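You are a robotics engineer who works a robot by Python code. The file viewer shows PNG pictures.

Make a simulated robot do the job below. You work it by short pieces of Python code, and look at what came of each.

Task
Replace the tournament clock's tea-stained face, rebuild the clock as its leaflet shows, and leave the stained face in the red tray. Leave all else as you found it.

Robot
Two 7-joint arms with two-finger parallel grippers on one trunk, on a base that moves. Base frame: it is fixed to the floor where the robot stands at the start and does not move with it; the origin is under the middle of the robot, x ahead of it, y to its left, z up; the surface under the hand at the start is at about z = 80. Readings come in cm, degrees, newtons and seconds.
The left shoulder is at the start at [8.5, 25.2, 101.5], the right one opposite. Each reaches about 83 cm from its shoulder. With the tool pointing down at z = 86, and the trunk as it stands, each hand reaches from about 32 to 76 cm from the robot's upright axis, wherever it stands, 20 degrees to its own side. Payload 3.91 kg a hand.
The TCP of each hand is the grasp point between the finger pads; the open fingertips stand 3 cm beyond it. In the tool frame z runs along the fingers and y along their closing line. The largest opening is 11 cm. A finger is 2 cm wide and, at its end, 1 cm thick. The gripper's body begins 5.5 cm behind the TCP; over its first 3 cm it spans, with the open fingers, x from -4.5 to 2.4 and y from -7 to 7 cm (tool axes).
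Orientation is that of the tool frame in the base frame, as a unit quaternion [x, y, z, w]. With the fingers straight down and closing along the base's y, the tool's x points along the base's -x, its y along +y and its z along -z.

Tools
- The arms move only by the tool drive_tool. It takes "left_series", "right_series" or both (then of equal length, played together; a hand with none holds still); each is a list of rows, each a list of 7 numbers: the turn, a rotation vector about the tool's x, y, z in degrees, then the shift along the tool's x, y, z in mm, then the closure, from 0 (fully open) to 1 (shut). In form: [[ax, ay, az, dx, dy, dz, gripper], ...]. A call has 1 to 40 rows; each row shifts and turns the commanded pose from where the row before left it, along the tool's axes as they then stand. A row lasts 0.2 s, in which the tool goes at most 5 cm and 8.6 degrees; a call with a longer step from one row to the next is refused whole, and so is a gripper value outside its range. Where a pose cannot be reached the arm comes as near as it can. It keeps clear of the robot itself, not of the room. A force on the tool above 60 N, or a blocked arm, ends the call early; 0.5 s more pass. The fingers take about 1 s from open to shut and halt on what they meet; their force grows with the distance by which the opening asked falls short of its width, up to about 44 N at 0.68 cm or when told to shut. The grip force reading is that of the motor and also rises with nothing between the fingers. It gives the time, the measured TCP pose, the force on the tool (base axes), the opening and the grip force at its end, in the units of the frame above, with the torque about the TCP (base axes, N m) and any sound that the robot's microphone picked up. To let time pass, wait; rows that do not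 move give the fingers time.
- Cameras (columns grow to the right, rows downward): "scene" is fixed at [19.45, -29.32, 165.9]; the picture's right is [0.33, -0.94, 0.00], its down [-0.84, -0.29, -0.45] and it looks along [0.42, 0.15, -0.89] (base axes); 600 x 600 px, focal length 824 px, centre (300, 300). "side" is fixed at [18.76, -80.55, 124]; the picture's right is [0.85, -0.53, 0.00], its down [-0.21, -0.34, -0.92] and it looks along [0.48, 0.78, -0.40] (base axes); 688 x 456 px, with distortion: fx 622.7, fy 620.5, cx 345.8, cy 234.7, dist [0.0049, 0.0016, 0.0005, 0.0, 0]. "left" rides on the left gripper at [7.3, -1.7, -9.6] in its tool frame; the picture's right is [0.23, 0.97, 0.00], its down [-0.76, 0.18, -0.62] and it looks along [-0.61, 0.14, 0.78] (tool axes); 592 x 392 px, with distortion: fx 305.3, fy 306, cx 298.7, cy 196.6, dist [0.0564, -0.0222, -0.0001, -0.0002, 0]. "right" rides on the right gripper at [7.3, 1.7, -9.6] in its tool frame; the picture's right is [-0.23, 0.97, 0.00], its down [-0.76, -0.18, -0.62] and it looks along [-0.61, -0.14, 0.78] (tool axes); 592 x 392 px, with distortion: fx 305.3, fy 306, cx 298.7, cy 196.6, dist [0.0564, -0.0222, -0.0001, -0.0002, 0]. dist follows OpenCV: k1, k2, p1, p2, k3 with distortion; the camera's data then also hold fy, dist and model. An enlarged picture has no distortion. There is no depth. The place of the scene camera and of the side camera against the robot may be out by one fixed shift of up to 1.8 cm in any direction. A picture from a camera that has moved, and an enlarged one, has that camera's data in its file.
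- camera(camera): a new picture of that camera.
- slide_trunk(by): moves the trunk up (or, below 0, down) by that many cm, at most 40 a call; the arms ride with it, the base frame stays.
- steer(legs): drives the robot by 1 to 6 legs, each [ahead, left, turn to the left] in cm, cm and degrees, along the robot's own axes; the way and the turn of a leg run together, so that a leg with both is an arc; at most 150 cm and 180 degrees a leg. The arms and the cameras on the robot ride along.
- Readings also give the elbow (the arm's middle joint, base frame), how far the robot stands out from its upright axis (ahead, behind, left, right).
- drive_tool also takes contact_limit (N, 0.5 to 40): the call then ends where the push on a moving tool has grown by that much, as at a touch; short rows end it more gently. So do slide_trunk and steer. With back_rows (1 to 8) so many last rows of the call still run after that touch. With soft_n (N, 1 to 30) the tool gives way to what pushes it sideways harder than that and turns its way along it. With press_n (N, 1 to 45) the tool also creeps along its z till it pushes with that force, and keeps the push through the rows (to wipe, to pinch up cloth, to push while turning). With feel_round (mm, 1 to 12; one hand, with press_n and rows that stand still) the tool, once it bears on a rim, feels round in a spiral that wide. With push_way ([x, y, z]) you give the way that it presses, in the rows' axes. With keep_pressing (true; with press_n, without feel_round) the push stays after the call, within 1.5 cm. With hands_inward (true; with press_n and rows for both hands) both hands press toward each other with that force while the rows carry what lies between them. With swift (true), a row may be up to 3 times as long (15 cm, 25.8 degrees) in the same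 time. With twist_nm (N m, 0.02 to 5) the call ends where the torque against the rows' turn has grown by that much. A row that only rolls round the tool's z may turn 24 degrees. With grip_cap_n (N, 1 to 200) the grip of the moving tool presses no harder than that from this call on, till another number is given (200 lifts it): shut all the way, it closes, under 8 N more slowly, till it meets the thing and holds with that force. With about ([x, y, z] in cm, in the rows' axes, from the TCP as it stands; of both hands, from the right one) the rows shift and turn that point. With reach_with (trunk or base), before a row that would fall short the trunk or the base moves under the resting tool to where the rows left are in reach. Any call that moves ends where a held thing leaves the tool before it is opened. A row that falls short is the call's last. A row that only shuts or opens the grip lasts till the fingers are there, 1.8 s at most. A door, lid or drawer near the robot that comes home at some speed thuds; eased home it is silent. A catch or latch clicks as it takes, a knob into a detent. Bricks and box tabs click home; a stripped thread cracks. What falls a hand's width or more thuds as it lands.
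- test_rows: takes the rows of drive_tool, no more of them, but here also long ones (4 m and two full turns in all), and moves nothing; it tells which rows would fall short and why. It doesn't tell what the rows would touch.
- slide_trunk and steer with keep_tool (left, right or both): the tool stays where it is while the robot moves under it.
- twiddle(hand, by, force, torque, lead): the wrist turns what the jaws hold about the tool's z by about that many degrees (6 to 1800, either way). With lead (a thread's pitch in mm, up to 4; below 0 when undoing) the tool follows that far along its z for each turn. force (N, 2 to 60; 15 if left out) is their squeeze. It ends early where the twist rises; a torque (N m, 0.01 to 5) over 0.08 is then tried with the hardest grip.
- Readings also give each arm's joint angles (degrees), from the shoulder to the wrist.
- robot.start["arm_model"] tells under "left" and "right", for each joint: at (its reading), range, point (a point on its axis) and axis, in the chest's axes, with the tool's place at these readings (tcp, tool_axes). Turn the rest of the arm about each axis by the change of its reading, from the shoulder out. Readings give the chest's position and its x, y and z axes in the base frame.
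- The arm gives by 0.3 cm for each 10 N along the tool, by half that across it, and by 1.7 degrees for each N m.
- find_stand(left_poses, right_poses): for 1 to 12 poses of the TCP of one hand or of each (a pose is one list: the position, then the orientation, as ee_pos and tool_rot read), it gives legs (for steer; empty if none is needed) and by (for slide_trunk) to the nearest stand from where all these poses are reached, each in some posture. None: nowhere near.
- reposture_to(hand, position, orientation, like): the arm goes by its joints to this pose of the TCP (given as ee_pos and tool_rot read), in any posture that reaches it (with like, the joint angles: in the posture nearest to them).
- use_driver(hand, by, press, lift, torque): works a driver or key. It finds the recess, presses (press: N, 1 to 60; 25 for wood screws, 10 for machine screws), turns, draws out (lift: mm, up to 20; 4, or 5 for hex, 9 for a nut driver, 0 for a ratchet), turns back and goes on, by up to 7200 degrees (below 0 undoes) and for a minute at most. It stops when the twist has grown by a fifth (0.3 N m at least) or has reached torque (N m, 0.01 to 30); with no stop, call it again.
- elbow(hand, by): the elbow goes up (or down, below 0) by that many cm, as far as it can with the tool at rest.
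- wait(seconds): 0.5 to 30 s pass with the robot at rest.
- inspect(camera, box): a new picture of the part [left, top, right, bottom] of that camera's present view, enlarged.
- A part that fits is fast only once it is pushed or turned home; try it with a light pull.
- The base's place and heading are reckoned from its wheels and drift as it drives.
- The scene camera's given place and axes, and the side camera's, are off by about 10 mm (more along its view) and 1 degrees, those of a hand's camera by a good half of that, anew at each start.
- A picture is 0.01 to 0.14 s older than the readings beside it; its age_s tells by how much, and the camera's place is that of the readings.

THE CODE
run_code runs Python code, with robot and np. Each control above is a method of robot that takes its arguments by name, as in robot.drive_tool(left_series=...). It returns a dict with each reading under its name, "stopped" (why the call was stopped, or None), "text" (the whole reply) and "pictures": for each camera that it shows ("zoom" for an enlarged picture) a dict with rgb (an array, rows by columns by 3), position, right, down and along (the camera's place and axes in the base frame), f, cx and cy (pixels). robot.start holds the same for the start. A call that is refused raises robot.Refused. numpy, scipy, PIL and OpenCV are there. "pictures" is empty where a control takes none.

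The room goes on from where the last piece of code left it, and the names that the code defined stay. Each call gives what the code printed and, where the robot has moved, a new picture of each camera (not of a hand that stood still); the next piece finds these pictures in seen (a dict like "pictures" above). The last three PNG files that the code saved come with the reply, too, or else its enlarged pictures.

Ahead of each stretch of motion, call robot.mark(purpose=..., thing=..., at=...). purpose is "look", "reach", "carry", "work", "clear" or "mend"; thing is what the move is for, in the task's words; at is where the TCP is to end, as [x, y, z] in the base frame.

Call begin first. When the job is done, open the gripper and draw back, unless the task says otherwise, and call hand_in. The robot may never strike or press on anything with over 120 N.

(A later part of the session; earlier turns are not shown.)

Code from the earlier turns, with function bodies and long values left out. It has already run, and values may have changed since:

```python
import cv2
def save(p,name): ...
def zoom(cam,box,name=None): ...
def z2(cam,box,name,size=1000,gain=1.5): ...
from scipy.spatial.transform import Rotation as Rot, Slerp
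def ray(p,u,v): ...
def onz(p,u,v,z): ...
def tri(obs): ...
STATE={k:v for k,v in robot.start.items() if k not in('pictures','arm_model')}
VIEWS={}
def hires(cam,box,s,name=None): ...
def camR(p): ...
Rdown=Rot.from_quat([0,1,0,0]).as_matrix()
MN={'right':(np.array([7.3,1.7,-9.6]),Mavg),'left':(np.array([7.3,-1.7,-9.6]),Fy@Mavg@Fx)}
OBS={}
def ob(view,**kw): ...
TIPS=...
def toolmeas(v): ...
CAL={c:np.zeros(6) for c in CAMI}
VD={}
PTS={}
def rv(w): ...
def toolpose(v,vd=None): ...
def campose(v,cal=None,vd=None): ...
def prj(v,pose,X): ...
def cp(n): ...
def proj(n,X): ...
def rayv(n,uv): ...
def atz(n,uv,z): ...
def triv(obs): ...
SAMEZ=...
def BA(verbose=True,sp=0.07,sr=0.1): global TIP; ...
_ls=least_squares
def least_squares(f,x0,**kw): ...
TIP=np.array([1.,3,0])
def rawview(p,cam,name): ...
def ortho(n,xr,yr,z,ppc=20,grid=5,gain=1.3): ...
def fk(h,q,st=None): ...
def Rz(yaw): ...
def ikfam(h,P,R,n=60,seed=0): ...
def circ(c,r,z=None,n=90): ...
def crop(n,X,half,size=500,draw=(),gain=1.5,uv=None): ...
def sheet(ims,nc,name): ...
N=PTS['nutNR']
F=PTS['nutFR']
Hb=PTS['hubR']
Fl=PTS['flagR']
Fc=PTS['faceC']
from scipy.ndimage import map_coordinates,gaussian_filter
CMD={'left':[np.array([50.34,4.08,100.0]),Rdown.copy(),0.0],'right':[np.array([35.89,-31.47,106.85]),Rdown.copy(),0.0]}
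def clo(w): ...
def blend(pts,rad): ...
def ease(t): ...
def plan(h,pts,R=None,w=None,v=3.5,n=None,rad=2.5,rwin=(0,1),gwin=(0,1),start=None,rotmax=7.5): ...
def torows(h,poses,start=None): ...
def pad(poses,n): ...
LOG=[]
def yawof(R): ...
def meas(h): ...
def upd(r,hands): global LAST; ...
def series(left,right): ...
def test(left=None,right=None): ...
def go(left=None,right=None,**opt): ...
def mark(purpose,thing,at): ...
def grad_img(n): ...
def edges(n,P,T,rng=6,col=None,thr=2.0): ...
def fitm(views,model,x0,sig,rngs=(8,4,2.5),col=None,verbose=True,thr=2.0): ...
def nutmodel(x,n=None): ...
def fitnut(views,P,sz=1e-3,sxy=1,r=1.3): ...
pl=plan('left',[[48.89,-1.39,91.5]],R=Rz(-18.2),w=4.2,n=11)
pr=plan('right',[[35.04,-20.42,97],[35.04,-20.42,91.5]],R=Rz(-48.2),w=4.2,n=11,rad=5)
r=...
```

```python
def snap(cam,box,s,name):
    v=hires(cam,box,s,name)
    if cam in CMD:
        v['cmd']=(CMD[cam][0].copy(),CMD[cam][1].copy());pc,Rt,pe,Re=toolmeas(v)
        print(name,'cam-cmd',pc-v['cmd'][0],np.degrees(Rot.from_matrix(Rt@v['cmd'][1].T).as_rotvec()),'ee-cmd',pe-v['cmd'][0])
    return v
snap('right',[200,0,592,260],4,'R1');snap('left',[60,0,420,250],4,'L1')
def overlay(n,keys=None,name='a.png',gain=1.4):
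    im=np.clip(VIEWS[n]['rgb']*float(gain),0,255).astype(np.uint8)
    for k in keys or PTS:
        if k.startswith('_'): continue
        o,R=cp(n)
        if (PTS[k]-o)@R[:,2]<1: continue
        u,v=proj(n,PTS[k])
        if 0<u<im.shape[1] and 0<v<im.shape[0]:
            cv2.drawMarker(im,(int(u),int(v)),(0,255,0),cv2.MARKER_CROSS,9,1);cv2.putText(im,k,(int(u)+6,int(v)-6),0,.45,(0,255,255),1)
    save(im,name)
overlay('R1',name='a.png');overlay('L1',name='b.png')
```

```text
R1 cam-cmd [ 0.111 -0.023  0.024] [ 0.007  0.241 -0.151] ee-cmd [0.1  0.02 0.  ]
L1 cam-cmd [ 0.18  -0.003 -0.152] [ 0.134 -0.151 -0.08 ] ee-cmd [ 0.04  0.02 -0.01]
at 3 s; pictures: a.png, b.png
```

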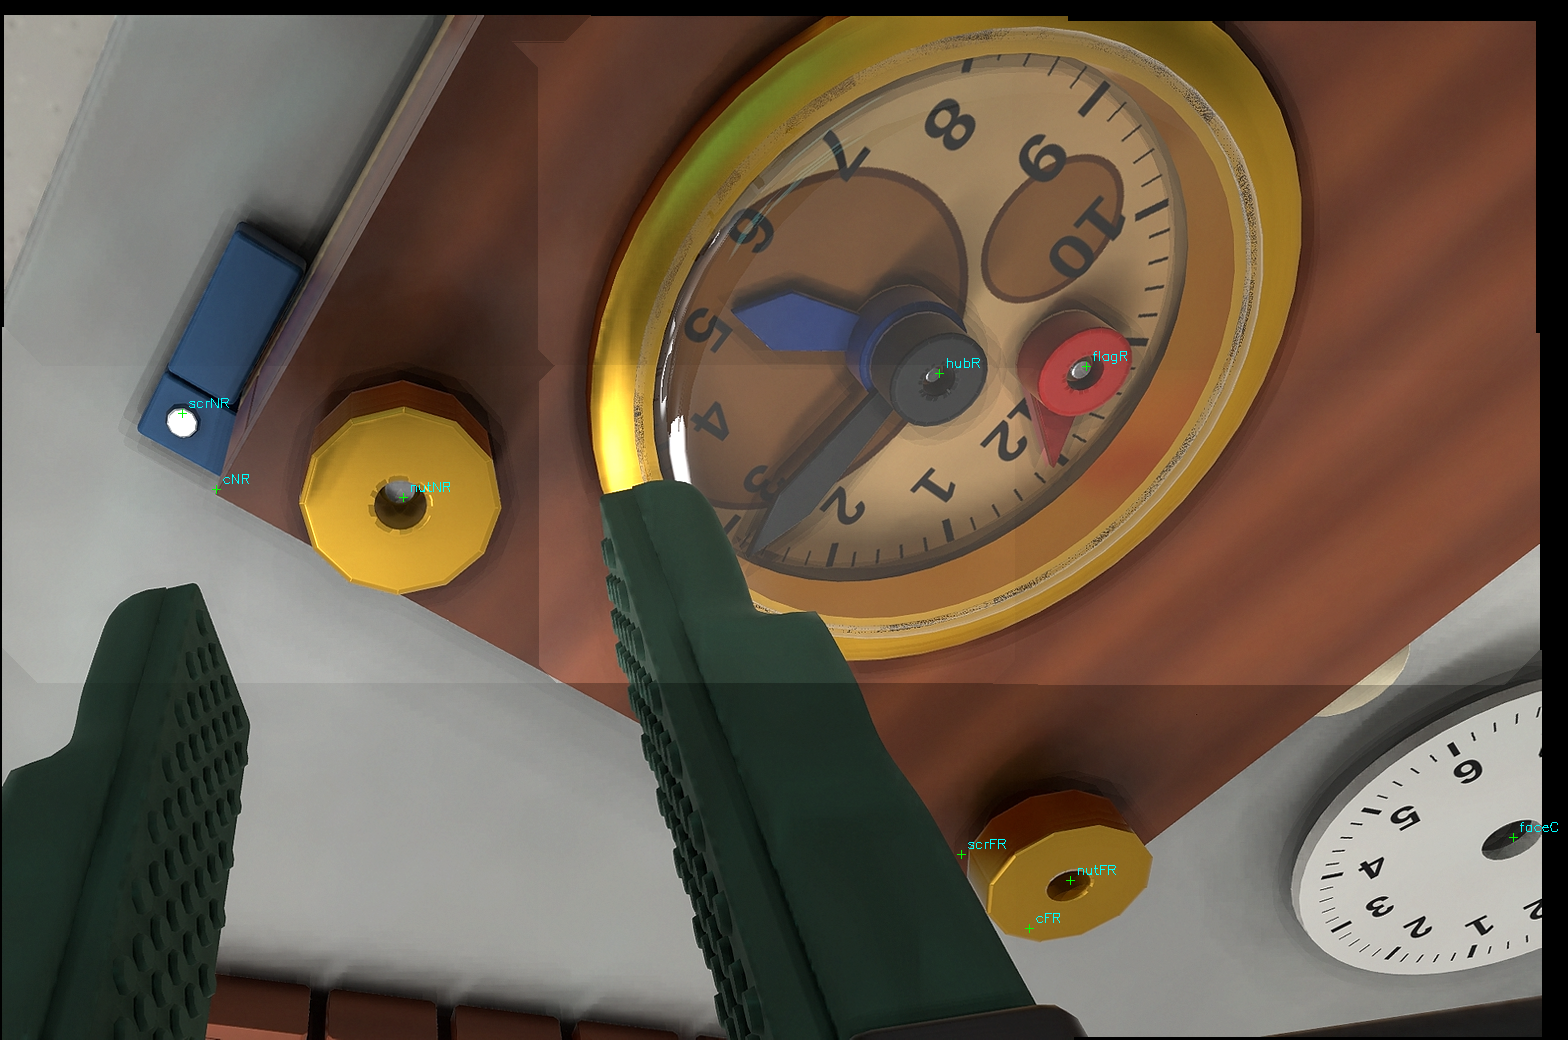

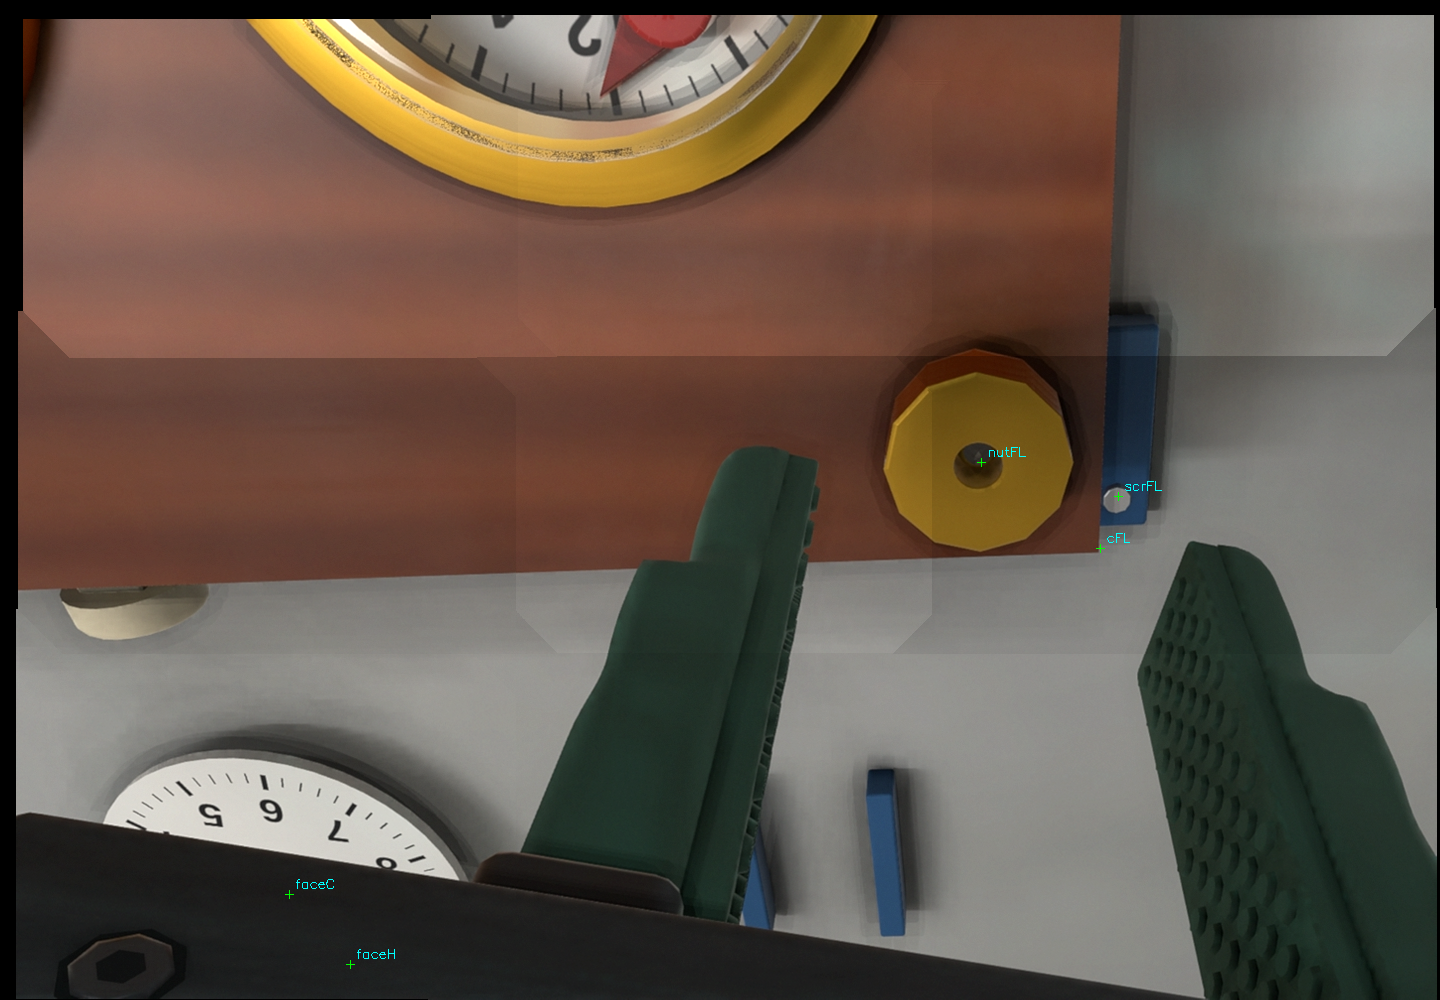

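```python
def circmodel(x,n=None,N=60):
    a=np.linspace(0,2*np.pi,N,endpoint=False)
    return np.stack([x[0]+x[3]*np.cos(a),x[1]+x[3]*np.sin(a),np.full(N,x[2])],1),np.stack([-np.sin(a),np.cos(a),0*a],1)
def obnut(n,k,s=0.5):
    x=fitnut([n],PTS[k]);OBS[(n,k)]=(proj(n,x[:3]),s)
def patch(n,X,half,ppc,nrm=(0,0,1)):
    nrm=np.array(nrm,float);nrm/=np.linalg.norm(nrm);e1=np.cross([0,1,0],nrm);e1/=np.linalg.norm(e1);e2=np.cross(nrm,e1)
    m=int(half*ppc);g=np.arange(-m,m+1)/ppc
    Pw=X+g[:,None,None]*e1+g[None,:,None]*e2;uv=proj(n,Pw)-.5;im=grad_img(n)
    H,W=im.shape[:2]
    if uv.min()<20 or uv[...,0].max()>W-20 or uv[...,1].max()>H-20: return None,e1,e2
    return cv2.remap(im,uv[...,0].astype(np.float32),uv[...,1].astype(np.float32),cv2.INTER_LINEAR).mean(2),e1,e2
REF={}
def match(n,k,srch=0.25,ppc=60,thr=0.85,s=0.6):
    rn,half,nrm=REF[k];o,d=rayv(rn,OBS[(rn,k)][0]);X=o+d*np.dot(PTS[k]-o,d)
    o,R=cp(n)
    if (X-o)@R[:,2]<1: return
    a,e1,e2=patch(rn,X,half,ppc,nrm);b,_,_=patch(n,X,half+srch,ppc,nrm)
    if a is None or b is None: return
    a=gaussian_filter(a,1.2);b=gaussian_filter(b,1.2)
    c=cv2.matchTemplate(b,a,cv2.TM_CCOEFF_NORMED);i,j=np.unravel_index(c.argmax(),c.shape)
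    if c[i,j]<thr or min(i,j)<1 or i>c.shape[0]-2 or j>c.shape[1]-2: return
    di=.5*(c[i-1,j]-c[i+1,j])/(c[i-1,j]-2*c[i,j]+c[i+1,j]);dj=.5*(c[i,j-1]-c[i,j+1])/(c[i,j-1]-2*c[i,j]+c[i,j+1])
    m=(c.shape[0]-1)/2;Y=X+e1*(i+di-m)/ppc+e2*(j+dj-m)/ppc
    OBS[(n,k)]=(proj(n,Y),s);return c[i,j]
def newpt(k,rn,X,half=0.45,nrm=(0,0,1)):
    PTS[k]=np.array(X,float);REF[k]=(rn,half,nrm);OBS[(rn,k)]=(proj(rn,X),0.6)
def matchall(n,pref='_',**kw):
    got=[k for k in REF if k.startswith(pref) and REF[k][0]!=n and match(n,k,**kw)];print(n,'matched',len(got),got)
for n,k in [('S0','nutNR'),('S0','nutFR'),('R0','nutFR'),('S0','nutFL'),('L0','nutFL'),('D0','nutNL'),('D0','nutNR'),('D0','nutFR'),('D0','nutFL'),('R1','nutNR'),('R1','nutFR'),('L1','nutFL')]: obnut(n,k)
ob('R1',scrNR=(182,423),hubR=(938,380),flagR=(1083,373),cNR=(213,497,2),faceC=(1511,840,2))
ob('L1',scrFL=(1116.5,500),cFL=(1098,553,2))
TIPS['R1']=[((1,-1),(197,582)),((-1,-1),(250,726)),((1,1),(599,492))]
TIPS['L1']=[((1,-1),(818,461)),((1,1),(1190,540)),((-1,1),(1137,677))]
for hr in range(1,13):
    if hr in(11,12): continue
    a=np.radians(-15.3-30*hr);newpt('_f%d'%hr,'S0',Fc+2.65*np.array([np.cos(a),np.sin(a),0]),.55)
for hr in(1,2,4,7,8,9,10):
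    a=np.radians(-3.2-30*hr);newpt('_d%d'%hr,'R1',np.r_[Hb[:2],82.85]+2.65*np.array([np.cos(a),np.sin(a),0]),.5)
SAMEZ[3]+=[k for k in REF if k.startswith('_f')];SAMEZ.append([k for k in REF if k.startswith('_d')])
for n in('S0','D0','R0','L0','R1','L1'): matchall(n,thr=.8)
for n in('R0','L0','R1','L1'):
    v=VIEWS[n];pc,Rt,pe,Re=toolmeas(v);v['tp']=(pe if 'cmd' not in v else (pe+v['cmd'][0])/2,Rot.from_matrix([Rt,Re]).mean().as_matrix())
BA(sp=0.05,sr=0.08)
print([ (k,np.round(PTS[k],2)) for k in PTS if k.startswith('_d')])
```

```text
nut ['S0'] [ 35.031 -20.424  85.515  11.596   1.303] c 0.15
 nut ['S0'] [ 47.788 -21.144  85.515  11.795   1.303] c 0.08
 nut ['R0'] [ 47.812 -21.138  85.515  12.129   1.302] c 0.18
 nut ['S0'] [48.889 -1.395 85.515 12.116  1.303] c 0.11
 nut ['L0'] [48.894 -1.409 85.515 11.593  1.298] c 0.10
 nut ['D0'] [36.105 -0.676 85.515 12.298  1.286] c 0.27
 nut ['D0'] [ 35.041 -20.396  85.515  12.172   1.305] c 0.29
 nut ['D0'] [ 47.789 -21.149  85.515  11.76    1.311] c 0.37
 nut ['D0'] [48.855 -1.43  85.515 11.704  1.294] c 0.22
 nut ['R1'] [ 35.076 -20.549  85.515  11.882   1.302] c 0.16
 nut ['R1'] [ 47.839 -21.236  85.515  11.589   1.292] c 0.36
 nut ['L1'] [48.949 -1.435 85.515 11.826  1.296] c 0.14
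S0 matched 6 ['_d1', '_d2', '_d7', '_d8', '_d9', '_d10']
D0 matched 12 ['_f1', '_f2', '_f3', '_f4', '_f5', '_f6', '_f7', '_f8', '_f9', '_f10', '_d8', '_d9']
R0 matched 15 ['_f1', '_f2', '_f3', '_f4', '_f5', '_f6', '_f7', '_f8', '_f9', '_f10', '_d1', '_d2', '_d8', '_d9', '_d10']
L0 matched 10 ['_f1', '_f2', '_f3', '_f4', '_f5', '_f6', '_f7', '_f8', '_f9', '_f10']
R1 matched 6 ['_f1', '_f2', '_f3', '_f4', '_f5', '_f6']
L1 matched 3 ['_f5', '_f6', '_f7']
D0 rms 0.52 {}
L0 rms 0.16 {}
L0 tips [[-0.3, 0.8], [-0.8, 1.0], [-0.7, -0.5], [1.2, 0.8]]
L1 rms 0.29 {}
L1 tips [[2.7, -0.5], [-1.4, -0.5], [-1.2, -0.8]]
R0 rms 0.30 {}
R0 tips [[-1.9, 0.5], [0.4, -0.2], [0.2, -0.5], [-0.8, -0.9]]
R1 rms 0.22 {}
R1 tips [[0.3, -0.9], [1.7, -0.1], [-0.1, 2.0]]
S0 rms 0.29 {}
scene [-1.659  0.57  -0.422 -0.202 -0.232 -0.089] +- [0.192 0.203 0.181 0.14  0.138 0.088]
side [-1.97  -1.19   0.931  0.802 -0.57  -0.206] +- [0.131 0.176 0.134 0.067 0.095 0.076]
left [-0.433 -0.317 -0.366 -0.145  0.008  0.224] +- [0.043 0.04  0.063 0.148 0.13  0.093]
right [-0.543 -0.455  0.918  0.232  0.425  0.287] +- [0.034 0.028 0.056 0.104 0.097 0.078]
L0 [-0.037 -0.02  -0.012  0.012 -0.002 -0.001]
L1 [ 0.028  0.018  0.018  0.004  0.007 -0.012]
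R0 [ 0.005 -0.004  0.01   0.018 -0.001  0.02 ]
R1 [ 0.008  0.007 -0.017  0.    -0.002 -0.023]
tip [0.981 2.999 0.071]
barH [ 55.523 -31.147  81.572] +- [0.09 0.07 0.11]
cFL [51.236  0.352 83.942] +- [0.06 0.04 0.09]
cFR [ 49.884 -23.143  83.944] +- [0.06 0.05 0.09]
cNL [34.369  1.291 83.943] +- [0.06 0.13 0.09]
cNR [ 32.986 -22.306  83.943] +- [0.05 0.05 0.09]
faBL [ 67.215 -30.926  82.017] +- [0.11 0.07 0.11]
faBR [ 66.579 -38.233  82.036] +- [0.11 0.09 0.11]
faL [ 67.986 -32.743  83.701] +- [0.11 0.07 0.11]
faR [ 67.66  -36.611  83.679] +- [0.11 0.08 0.11]
faTL [ 69.57  -31.137  86.147] +- [0.11 0.07 0.1 ]
faTR [ 68.956 -38.435  86.129] +- [0.11 0.08 0.1 ]
faceC [ 59.696 -17.919  81.281] +- [0.07 0.05 0.09]
faceH [ 62.051 -17.471  81.281] +- [0.08 0.05 0.09]
flagL [43.2   -4.772 83.847] +- [0.05 0.05 0.09]
flagR [ 42.606 -15.14   83.846] +- [0.05 0.03 0.09]
frBL [69.203 -0.62  81.161] +- [0.11 0.06 0.11]
hubL [40.996 -5.703 84.769] +- [0.07 0.12 0.09]
hubR [ 40.41  -16.054  84.769] +- [0.04 0.03 0.09]
nutFL [48.85  -1.409 85.643] +- [0.05 0.03 0.08]
nutFR [ 47.744 -21.16   85.644] +- [0.05 0.04 0.08]
nutNL [36.082 -0.713 85.644] +- [0.05 0.08 0.08]
nutNR [ 34.992 -20.456  85.646] +- [0.04 0.04 0.08]
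scrFL [51.931  0.979 80.739] +- [0.06 0.04 0.09]
scrFR [ 50.532 -23.906  80.739] +- [0.07 0.06 0.09]
scrNL [33.684  2.085 80.739] +- [0.06 0.13 0.09]
scrNR [ 32.282 -22.868  80.74 ] +- [0.04 0.05 0.09]
[('_d1', array([ 42.57, -17.42,  82.99])), ('_d2', array([ 41.54, -18.33,  82.99])), ('_d4', array([ 38.91, -18.18,  82.99])), ('_d7', array([ 38.14, -14.52,  82.99])), ('_d8', array([ 39.16, -13.61,  82.99])), ('_d9', array([ 40.5 , -13.33,  82.99])), ('_d10', array([ 41.8 , -13.76,  82.99]))]
at 3 s; pictures: none, as the robot has not moved
```

```python
def tool(n): return toolpose(VIEWS[n],VD.get(n))
def off(n): return tool(n)[0]-VIEWS[n]['cmd'][0]
print(off('R1'),off('L1'))
tr=PTS['nutNR']+[0,0,2.2]-off('R1');tl=PTS['nutFL']+[0,0,2.2]-off('L1')
mark('reach','brass nuts of the clock',tr)
go(plan('left',[tl],w=3.3,n=5),plan('right',[tr],w=3.3,n=5))
def sync(h,g=None):
    p,R=meas(h);CMD[h]=[p,R,CMD[h][2] if g is None else g]
def twid(h,**kw):
    r=robot.twiddle(hand=h,**kw);upd(r,[h]);return r
mark('work','near right brass nut: undo',tr)
r=twid('right',by=-180,force=20,torque=0.4,lead=-1.0)
```

```text
[ 0.058  0.017 -0.017] [0.048 0.028 0.013]
t 4.5 stopped: None
  | left joints allow a turn about the tool's z of: [50.0, -290.0]
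  | right joints allow a turn about the tool's z of: [230.0, -120.0]
  left pos [48.87 -1.45 87.77] d [ 0.07 -0.01 -0.06] yaw -18.2 drot [ 0.1  -0.13  0.01] F [-0.6, 0.9, 0.0] T [0.0, 0.01, 0.03] w 3.35 gf 0.0 elbow [41.4, 28.66, 104.76] q [130.5, 10.8, -87.5, 92.6, -84.6, 93.3, -116.2]
  right pos [ 34.93 -20.37  87.9 ] d [-0.    0.1   0.04] yaw -47.9 drot [0.15 0.06 0.3 ] F [0.1, 0.3, 0.1] T [0.01, 0.0, -0.02] w 3.39 gf 0.0 elbow [25.81, -46.82, 120.12] q [-3.1, 136.0, 45.2, 140.3, -68.1, 62.2, -55.7]
  out [53.6, 31.9, 34.1, 54.6] chest [6.88, -0.0, 102.53] base [0.06, -0.07, 0.1]
t 22.9 stopped: None
  | fingers rolled: -180.0
  | strokes: 3
  right pos [ 34.97 -20.35  87.92] d [0.04 0.12 0.06] yaw -48.2 drot [-0.06  0.15  0.04] F [0.4, 0.9, 0.0] T [-0.03, -0.01, 0.01] w 3.99 gf 0.0 elbow [25.56, -45.9, 121.29] q [-1.0, 137.6, 42.9, 140.2, -66.9, 60.2, -56.5]
  out [53.6, 31.9, 34.1, 53.9] chest [6.88, -0.0, 102.5] base [0.06, -0.07, 0.1]
at 23 s; pictures: scene, right, left, side
```

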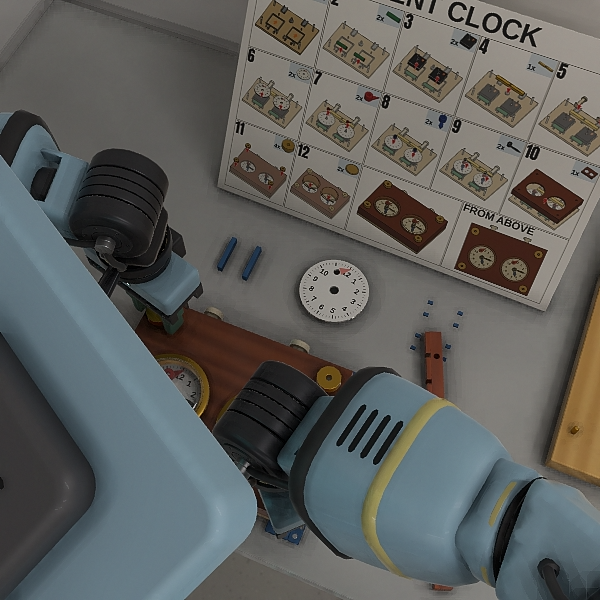

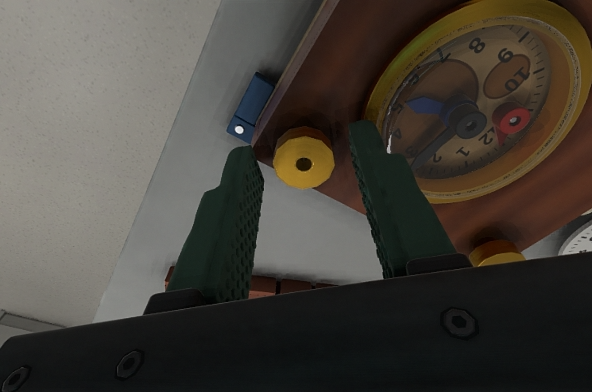

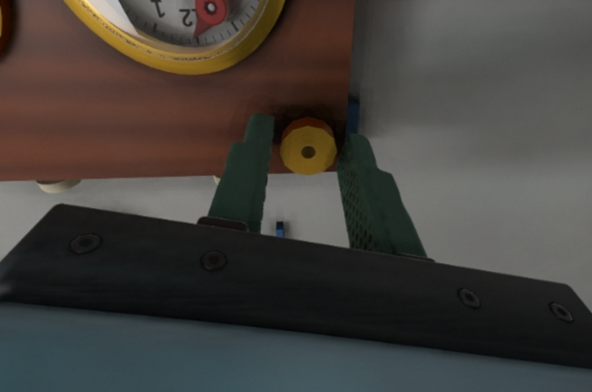

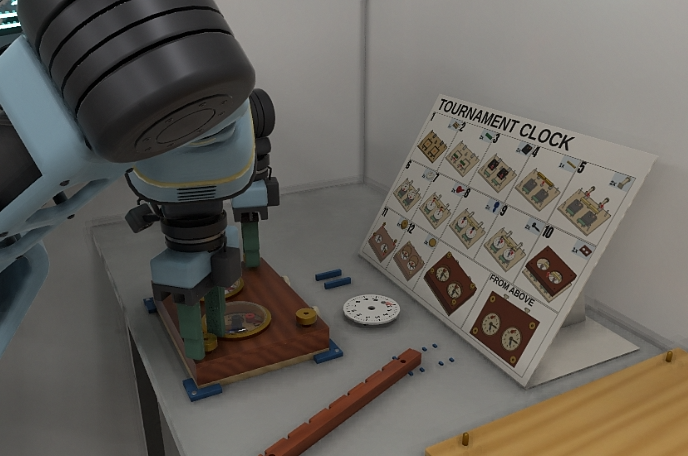

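```python
CMD['right'][0]=CMD['right'][0]+[0,0,0.05];CMD['right'][2]=clo(4.0)
snap('right',[200,40,592,260],4,'R2');snap('side',[150,270,350,400],5,'D2')
ob('R2',scrNR=proj('R2',PTS['scrNR']))
N=PTS['nutNR']
sheet([crop('D0',N-[0,0,.7],70,draw=[nutmodel([*N,11.8,1.3])[0]]),crop('D2',N-[0,0,.7],70*5/4,draw=[nutmodel([*N,11.8,1.3])[0]]),crop('R2',N,180,draw=[nutmodel([*N,11.8,1.3])[0]])],3,'a.png')
overlay('R2',name='b.png')
del OBS[('R2','scrNR')]
```

```text
R2 cam-cmd [ 0.029 -0.058 -0.041] [-0.095  0.145  0.169] ee-cmd [0.036 0.122 0.007]
at 23 s; pictures: a.png, b.png
```

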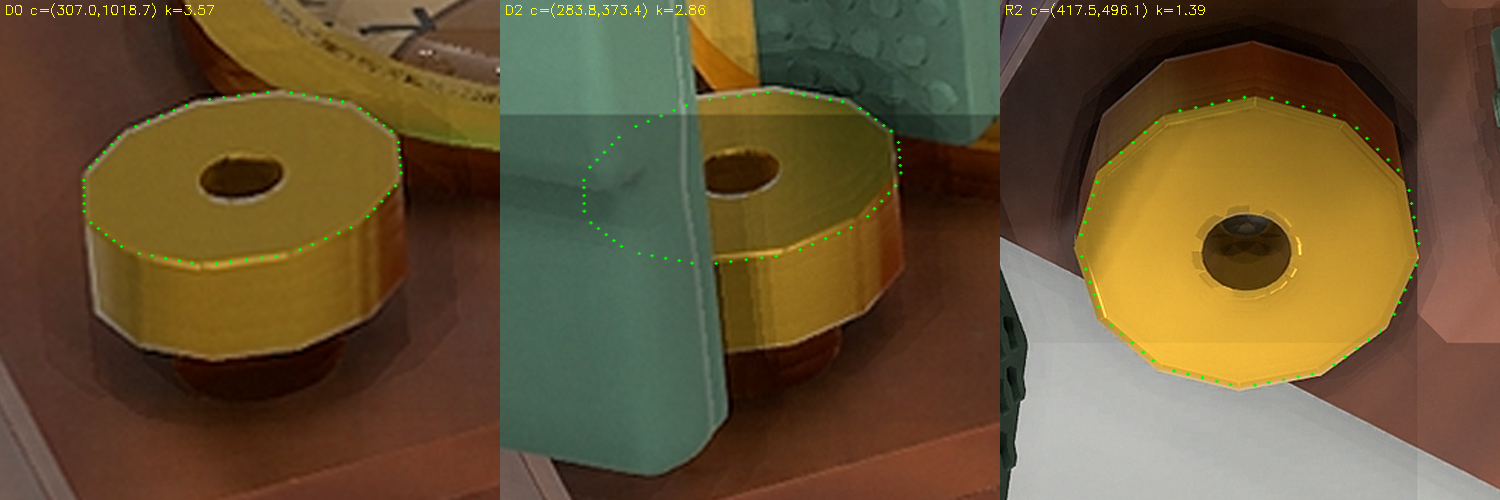

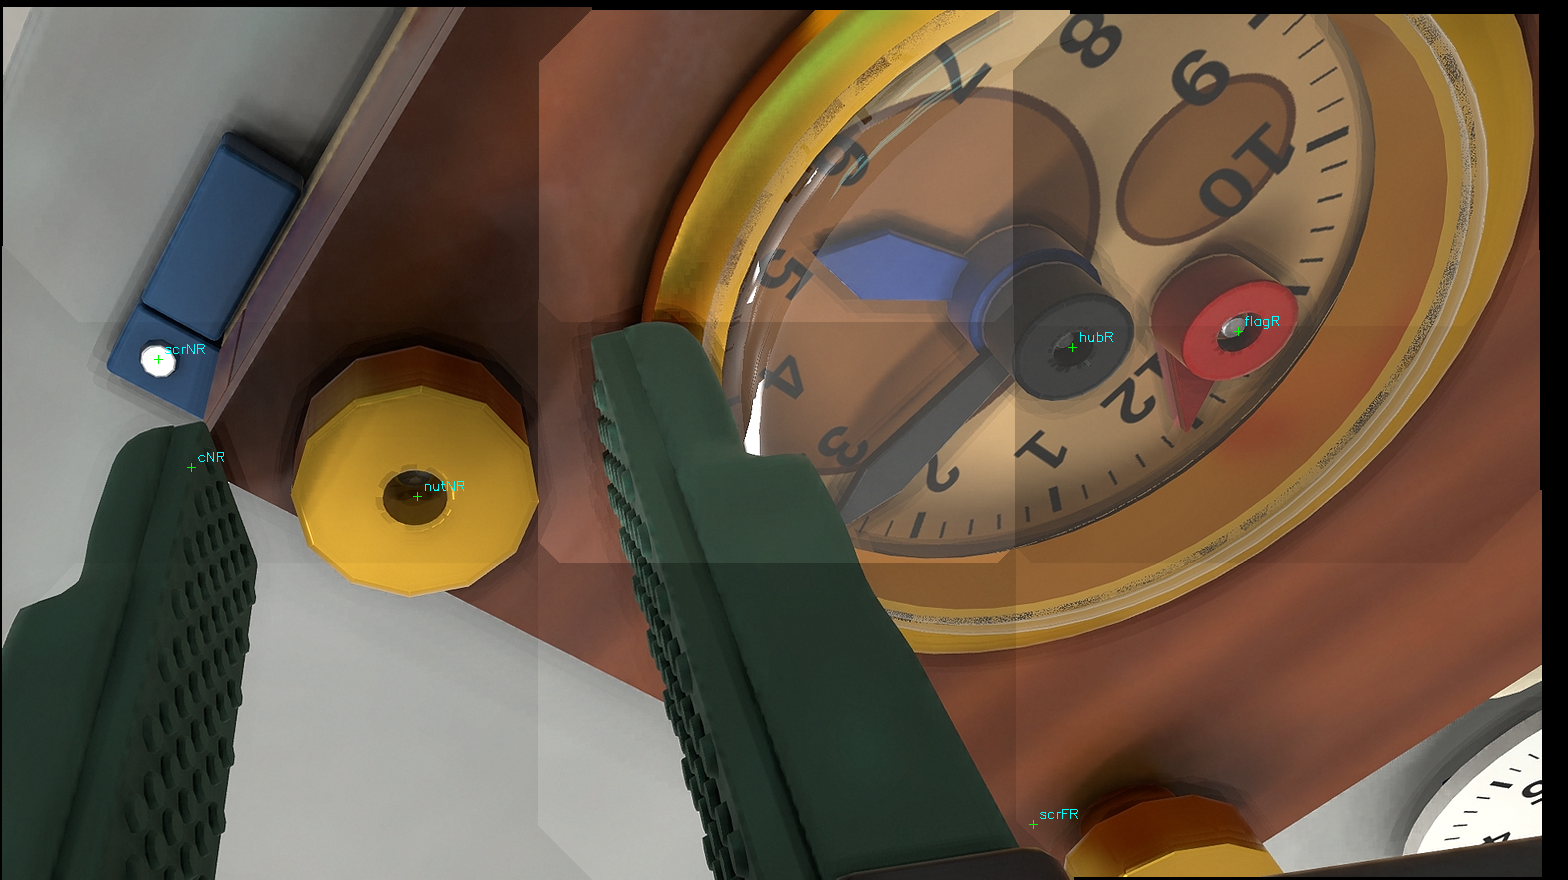

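```python
def settp(n):
    v=VIEWS[n];pc,Rt,pe,Re=toolmeas(v);v['tp']=((pe+v['cmd'][0])/2,Rot.from_matrix([Rt,Re]).mean().as_matrix())
snap('left',[130,0,420,200],4,'L2');settp('L2');settp('R2')
def holez(n,N):
    x=fitm([n],circmodel,[N[0],N[1],N[2],.335],[1e-3,1e-3,1,.05],rngs=(5,3,2));return x[2]
print('rise',holez('D2',N)-holez('D0',N))
ob('R2',scrNR=(158,360.5),hubR=(1073,343,1.5),flagR=(1239,331,1.5));matchall('R2',thr=.8)
obnut('L2','nutFL')
BA(verbose=False,sp=0.05,sr=0.08)
print({n:VD[n] for n in VD});print(CAL,TIP)
for n,k in(('R2','nutNR'),('L2','nutFL')):
    p,R=tool(n);print(n,'nut in tool',R.T@(PTS[k]-p),'world',PTS[k]-p,'off',off(n),PTS[k])
def roll(a,g,step=24):
    n=int(np.ceil(abs(a)/step-1e-6));return [[0,0,a/n,0,0,0,g]]*n
def still(g,n=1): return [[0,0,0,0,0,0,g]]*n
rr=roll(-108,1)+roll(324,1);ll=roll(-276,1)+roll(300,1)
n=max(len(rr),len(ll));print(robot.test_rows(right_series=rr+still(1,n-len(rr)),left_series=ll+still(1,n-len(ll)))['text'])
print(robot.test_rows(right_series=[[0,0,-24,0,0,-0.07,1]])['text'])
```

```text
L2 cam-cmd [ 0.058 -0.079 -0.173] [ 0.11  -0.213 -0.071] ee-cmd [ 0.067 -0.023 -0.04 ]
 fit ['D2'] [ 34.992 -20.456  85.683   0.306] n 60 med 0.27
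 fit ['D0'] [ 34.992 -20.456  85.641   0.325] n 60 med 0.25
rise 0.042077334522048204
R2 matched 3 ['_d1', '_d2', '_d10']
 nut ['L2'] [48.839 -1.403 85.643 11.781  1.294] c 0.26
{'L0': array([-0.04 , -0.018, -0.014,  0.016,  0.   , -0.001]), 'R0': array([ 0.005,  0.002,  0.017,  0.024, -0.013,  0.028]), 'L1': array([ 0.022,  0.021,  0.02 ,  0.002,  0.007, -0.014]), 'R1': array([ 0.002,  0.016, -0.006, -0.028, -0.006, -0.022]), 'L2': array([ 0.005, -0.004,  0.003, -0.   , -0.   , -0.   ]), 'R2': array([ 0.011, -0.016, -0.02 ,  0.035,  0.014, -0.012])}
{'scene': array([-1.618,  0.563, -0.426, -0.227, -0.252, -0.078]), 'side': array([-1.959, -1.158,  0.911,  0.809, -0.577, -0.191]), 'left': array([-0.436, -0.313, -0.369, -0.128, -0.006,  0.229]), 'right': array([-0.553, -0.456,  0.915,  0.271,  0.422,  0.293])} [0.981 2.999 0.07 ]
R2 nut in tool [-0.033  0.01   2.238] world [ 0.023 -0.019 -2.238] off [ 0.029  0.045 -0.016] [ 34.985 -20.446  85.659]
L2 nut in tool [0.022 0.037 2.157] world [-0.002  0.046 -2.157] off [ 0.038 -0.015 -0.017] [48.839 -1.407 85.655]
every row is in reach
every row is in reach
at 23 s; pictures: scene, side, 131_zoom.png, 132_zoom.png, 133_zoom.png
```

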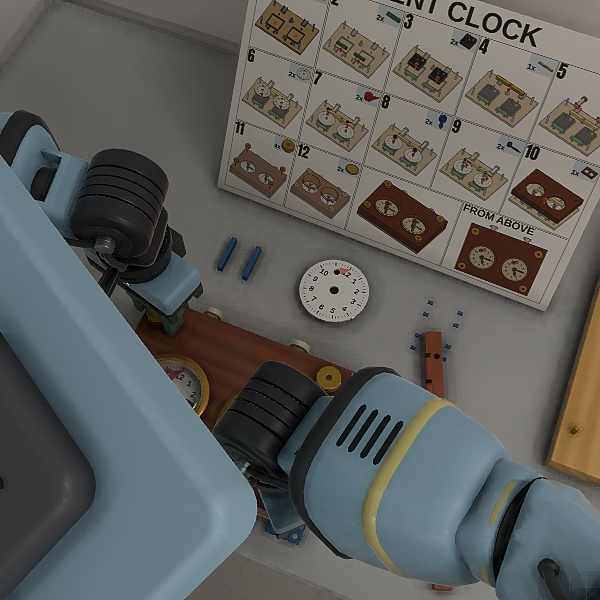

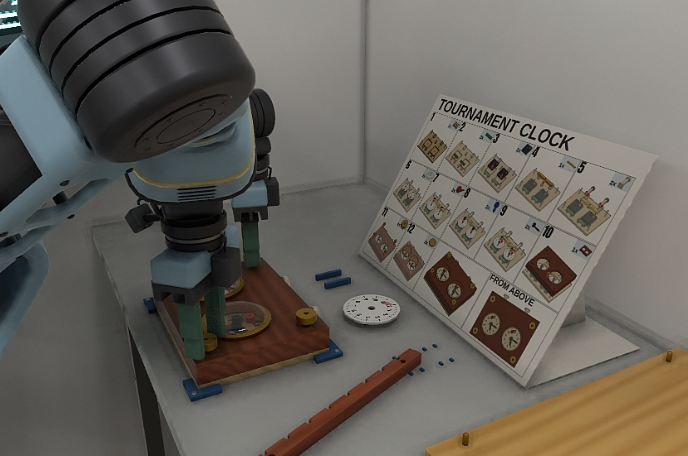

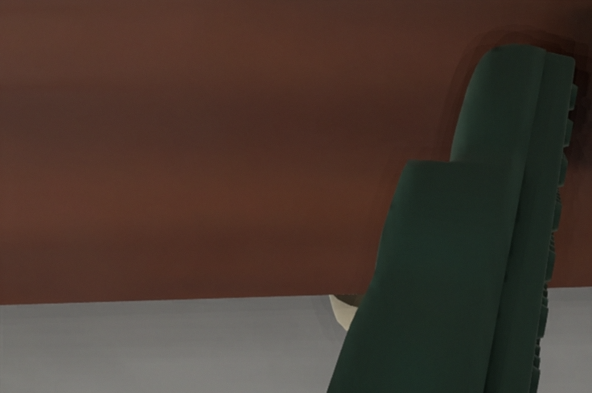

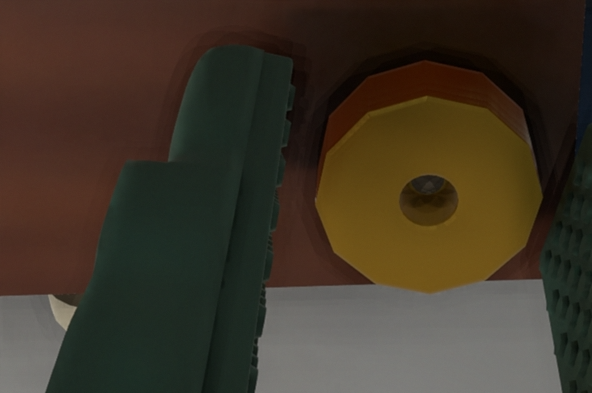

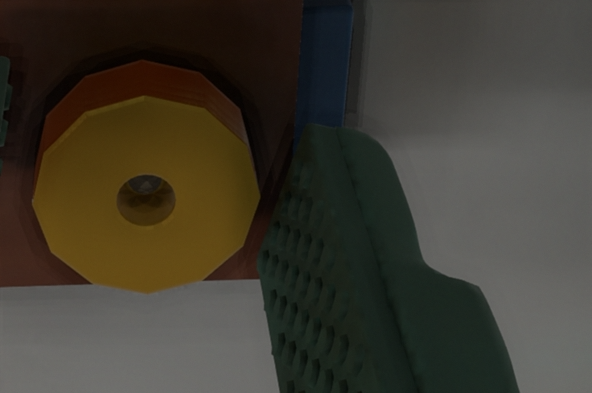

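```python
def rollp(h,a,dz=0.0,g=None,start=None,dxy=(0,0)):
    """poses of a roll by yaw a (deg, + = counterclockwise from above); dz (cm) goes into the slow first and last rows"""
    p,R,g0=start or CMD[h];g=g0 if g is None else g;s=np.sign(a);A=abs(a)
    if A<=16: st=[A/2]*2
    else:
        n=int(np.ceil((A-16)/23.7));st=[8]+[(A-16)/n]*n+[8]
    out=[];d=np.array([dxy[0],dxy[1],dz])/2
    for i,x in enumerate(st):
        if i in(0,len(st)-1): p=p+d
        R=R@rv([0,0,-s*x]);out.append((p.copy(),R.copy(),g))
    return out
def hold(last,n=1,g=None,d=(0,0,0)):
    return [(last[0]+np.array(d,float)*(1),last[1],last[2] if g is None else g)]*n
def clean(rows):
    return [[0.0 if abs(x)<1e-7 else x for x in r] for r in rows]
_torows=torows
def torows(h,poses,start=None): return clean(_torows(h,poses,start))
def tiny(): save(np.zeros((8,8,3),np.uint8),'a.png')
PITCH=0.1
def stroke(h,a):
    ps=hold(CMD[h],1,g=1.0);ps+=rollp(h,a,dz=PITCH*a/360,start=ps[-1]);return ps
pl=stroke('left',270);pr=stroke('right',90);n=len(pl);pr=pad(pr,n)
pl+=hold(pl[-1],4,d=(0,0,.08));pr+=hold(pr[-1],4,d=(0,0,.08))
mark('work','brass nuts: undo',CMD['right'][0])
r=go(pl,pr,grip_cap_n=30,twist_nm=1.0)
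```

```text
t 27.9 stopped: None
  | left joints allow a turn about the tool's z of: [320.0, -20.0]
  | right joints allow a turn about the tool's z of: [320.0, -30.0]
  left pos [48.79 -1.38 87.96] d [-0.01  0.06 -0.02] yaw -108.0 drot [ 0.23 -0.12  0.22] F [0.6, 0.5, 0.9] T [-0.02, 0.01, 0.07] w 2.34 gf 23.0 elbow [40.7, 28.25, 109.75] q [140.1, 10.1, -99.5, 92.3, -75.2, 83.1, 152.0]
  right pos [ 34.98 -20.58  87.88] d [ 0.05 -0.11 -0.14] yaw 41.8 drot [0.03 0.26 0.04] F [0.3, 0.7, -1.9] T [0.05, -0.01, 0.02] w 2.5 gf 26.2 elbow [27.17, -48.43, 116.48] q [-12.5, 131.0, 55.4, 140.3, -72.1, 70.2, -142.0]
  out [54.9, 31.9, 34.2, 56.3] chest [6.88, -0.04, 102.75] base [0.06, -0.07, 0.1]
at 28 s; pictures: scene, right, left, side
```

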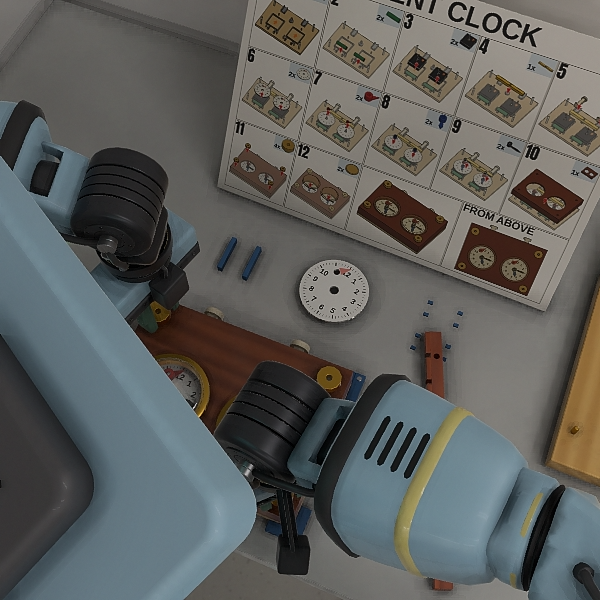

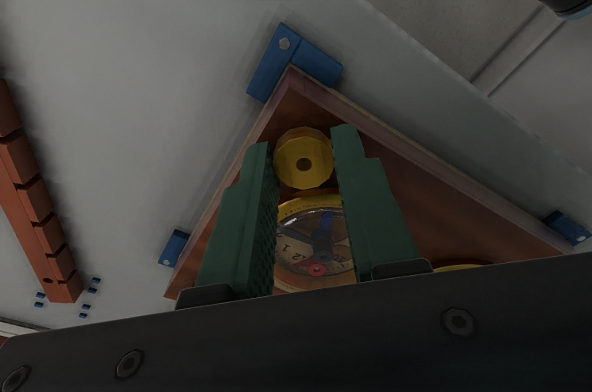

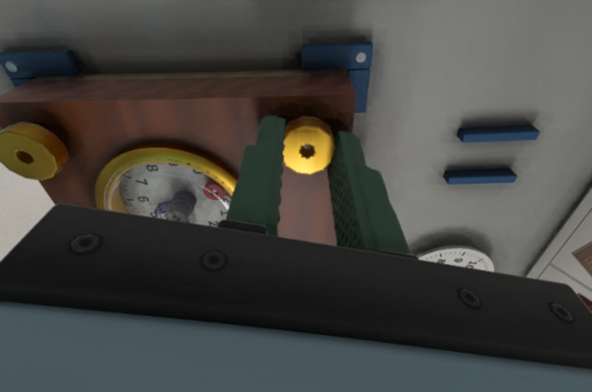

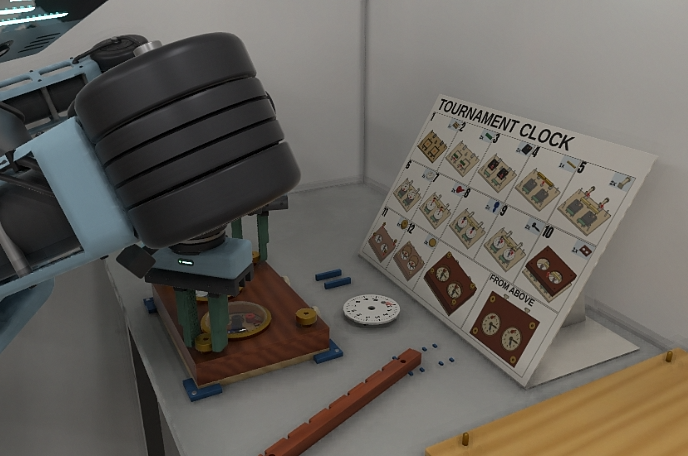

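```python
print(LAST['text'])
snap('left',[0,20,560,280],3,'L3');settp('L3');snap('right',[130,0,592,310],3,'R3');settp('R3')
overlay('L3',name='a.png');overlay('R3',name='b.png')
```

```text
time: 27.9
left_ee_pos: [48.79, -1.38, 87.96]
left_tool_rot: [0.809, 0.588, 0.002, -0.001]
left_ft_force: [0.6, 0.5, 0.9]
left_mean force: [-0.17, 0.55, 0.27]
left_torque: [-0.02, 0.01, 0.07]
left_gripper_width: 2.34
left_grip_force: 23.0
left_joint angles: [140.1, 10.1, -99.5, 92.3, -75.2, 83.1, 152.0]
left_elbow: [40.7, 28.25, 109.75]
right_ee_pos: [34.98, -20.58, 87.88]
right_tool_rot: [-0.357, 0.934, 0.001, -0.002]
right_ft_force: [0.3, 0.7, -1.9]
right_mean force: [-0.35, 0.16, -0.3]
right_torque: [0.05, -0.01, 0.02]
right_gripper_width: 2.5
right_grip_force: 26.2
right_joint angles: [-12.5, 131.0, 55.4, 140.3, -72.1, 70.2, -142.0]
right_elbow: [27.17, -48.43, 116.48]
left joints allow a turn about the tool's z of: [320.0, -20.0]
right joints allow a turn about the tool's z of: [320.0, -30.0]
trunk travel left (down, up): [-27.4, 24.0]
robot x, y, heading: [0.06, -0.07, 0.1]
stands out: [54.9, 31.9, 34.2, 56.3]
chest position: [6.88, -0.04, 102.75]
chest axes: [[0.8207, 0.0001, -0.5713], [0.0, 1.0, 0.0], [0.5713, 0.0, 0.8207]]
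L3 cam-cmd [ 0.083 -0.093 -0.142] [ 0.282 -0.1    0.188] ee-cmd [-0.013  0.057 -0.025]
R3 cam-cmd [ 0.016  0.009 -0.252] [-0.076  0.175 -0.076] ee-cmd [ 0.046 -0.108 -0.138]
at 28 s; pictures: a.png, b.png
```

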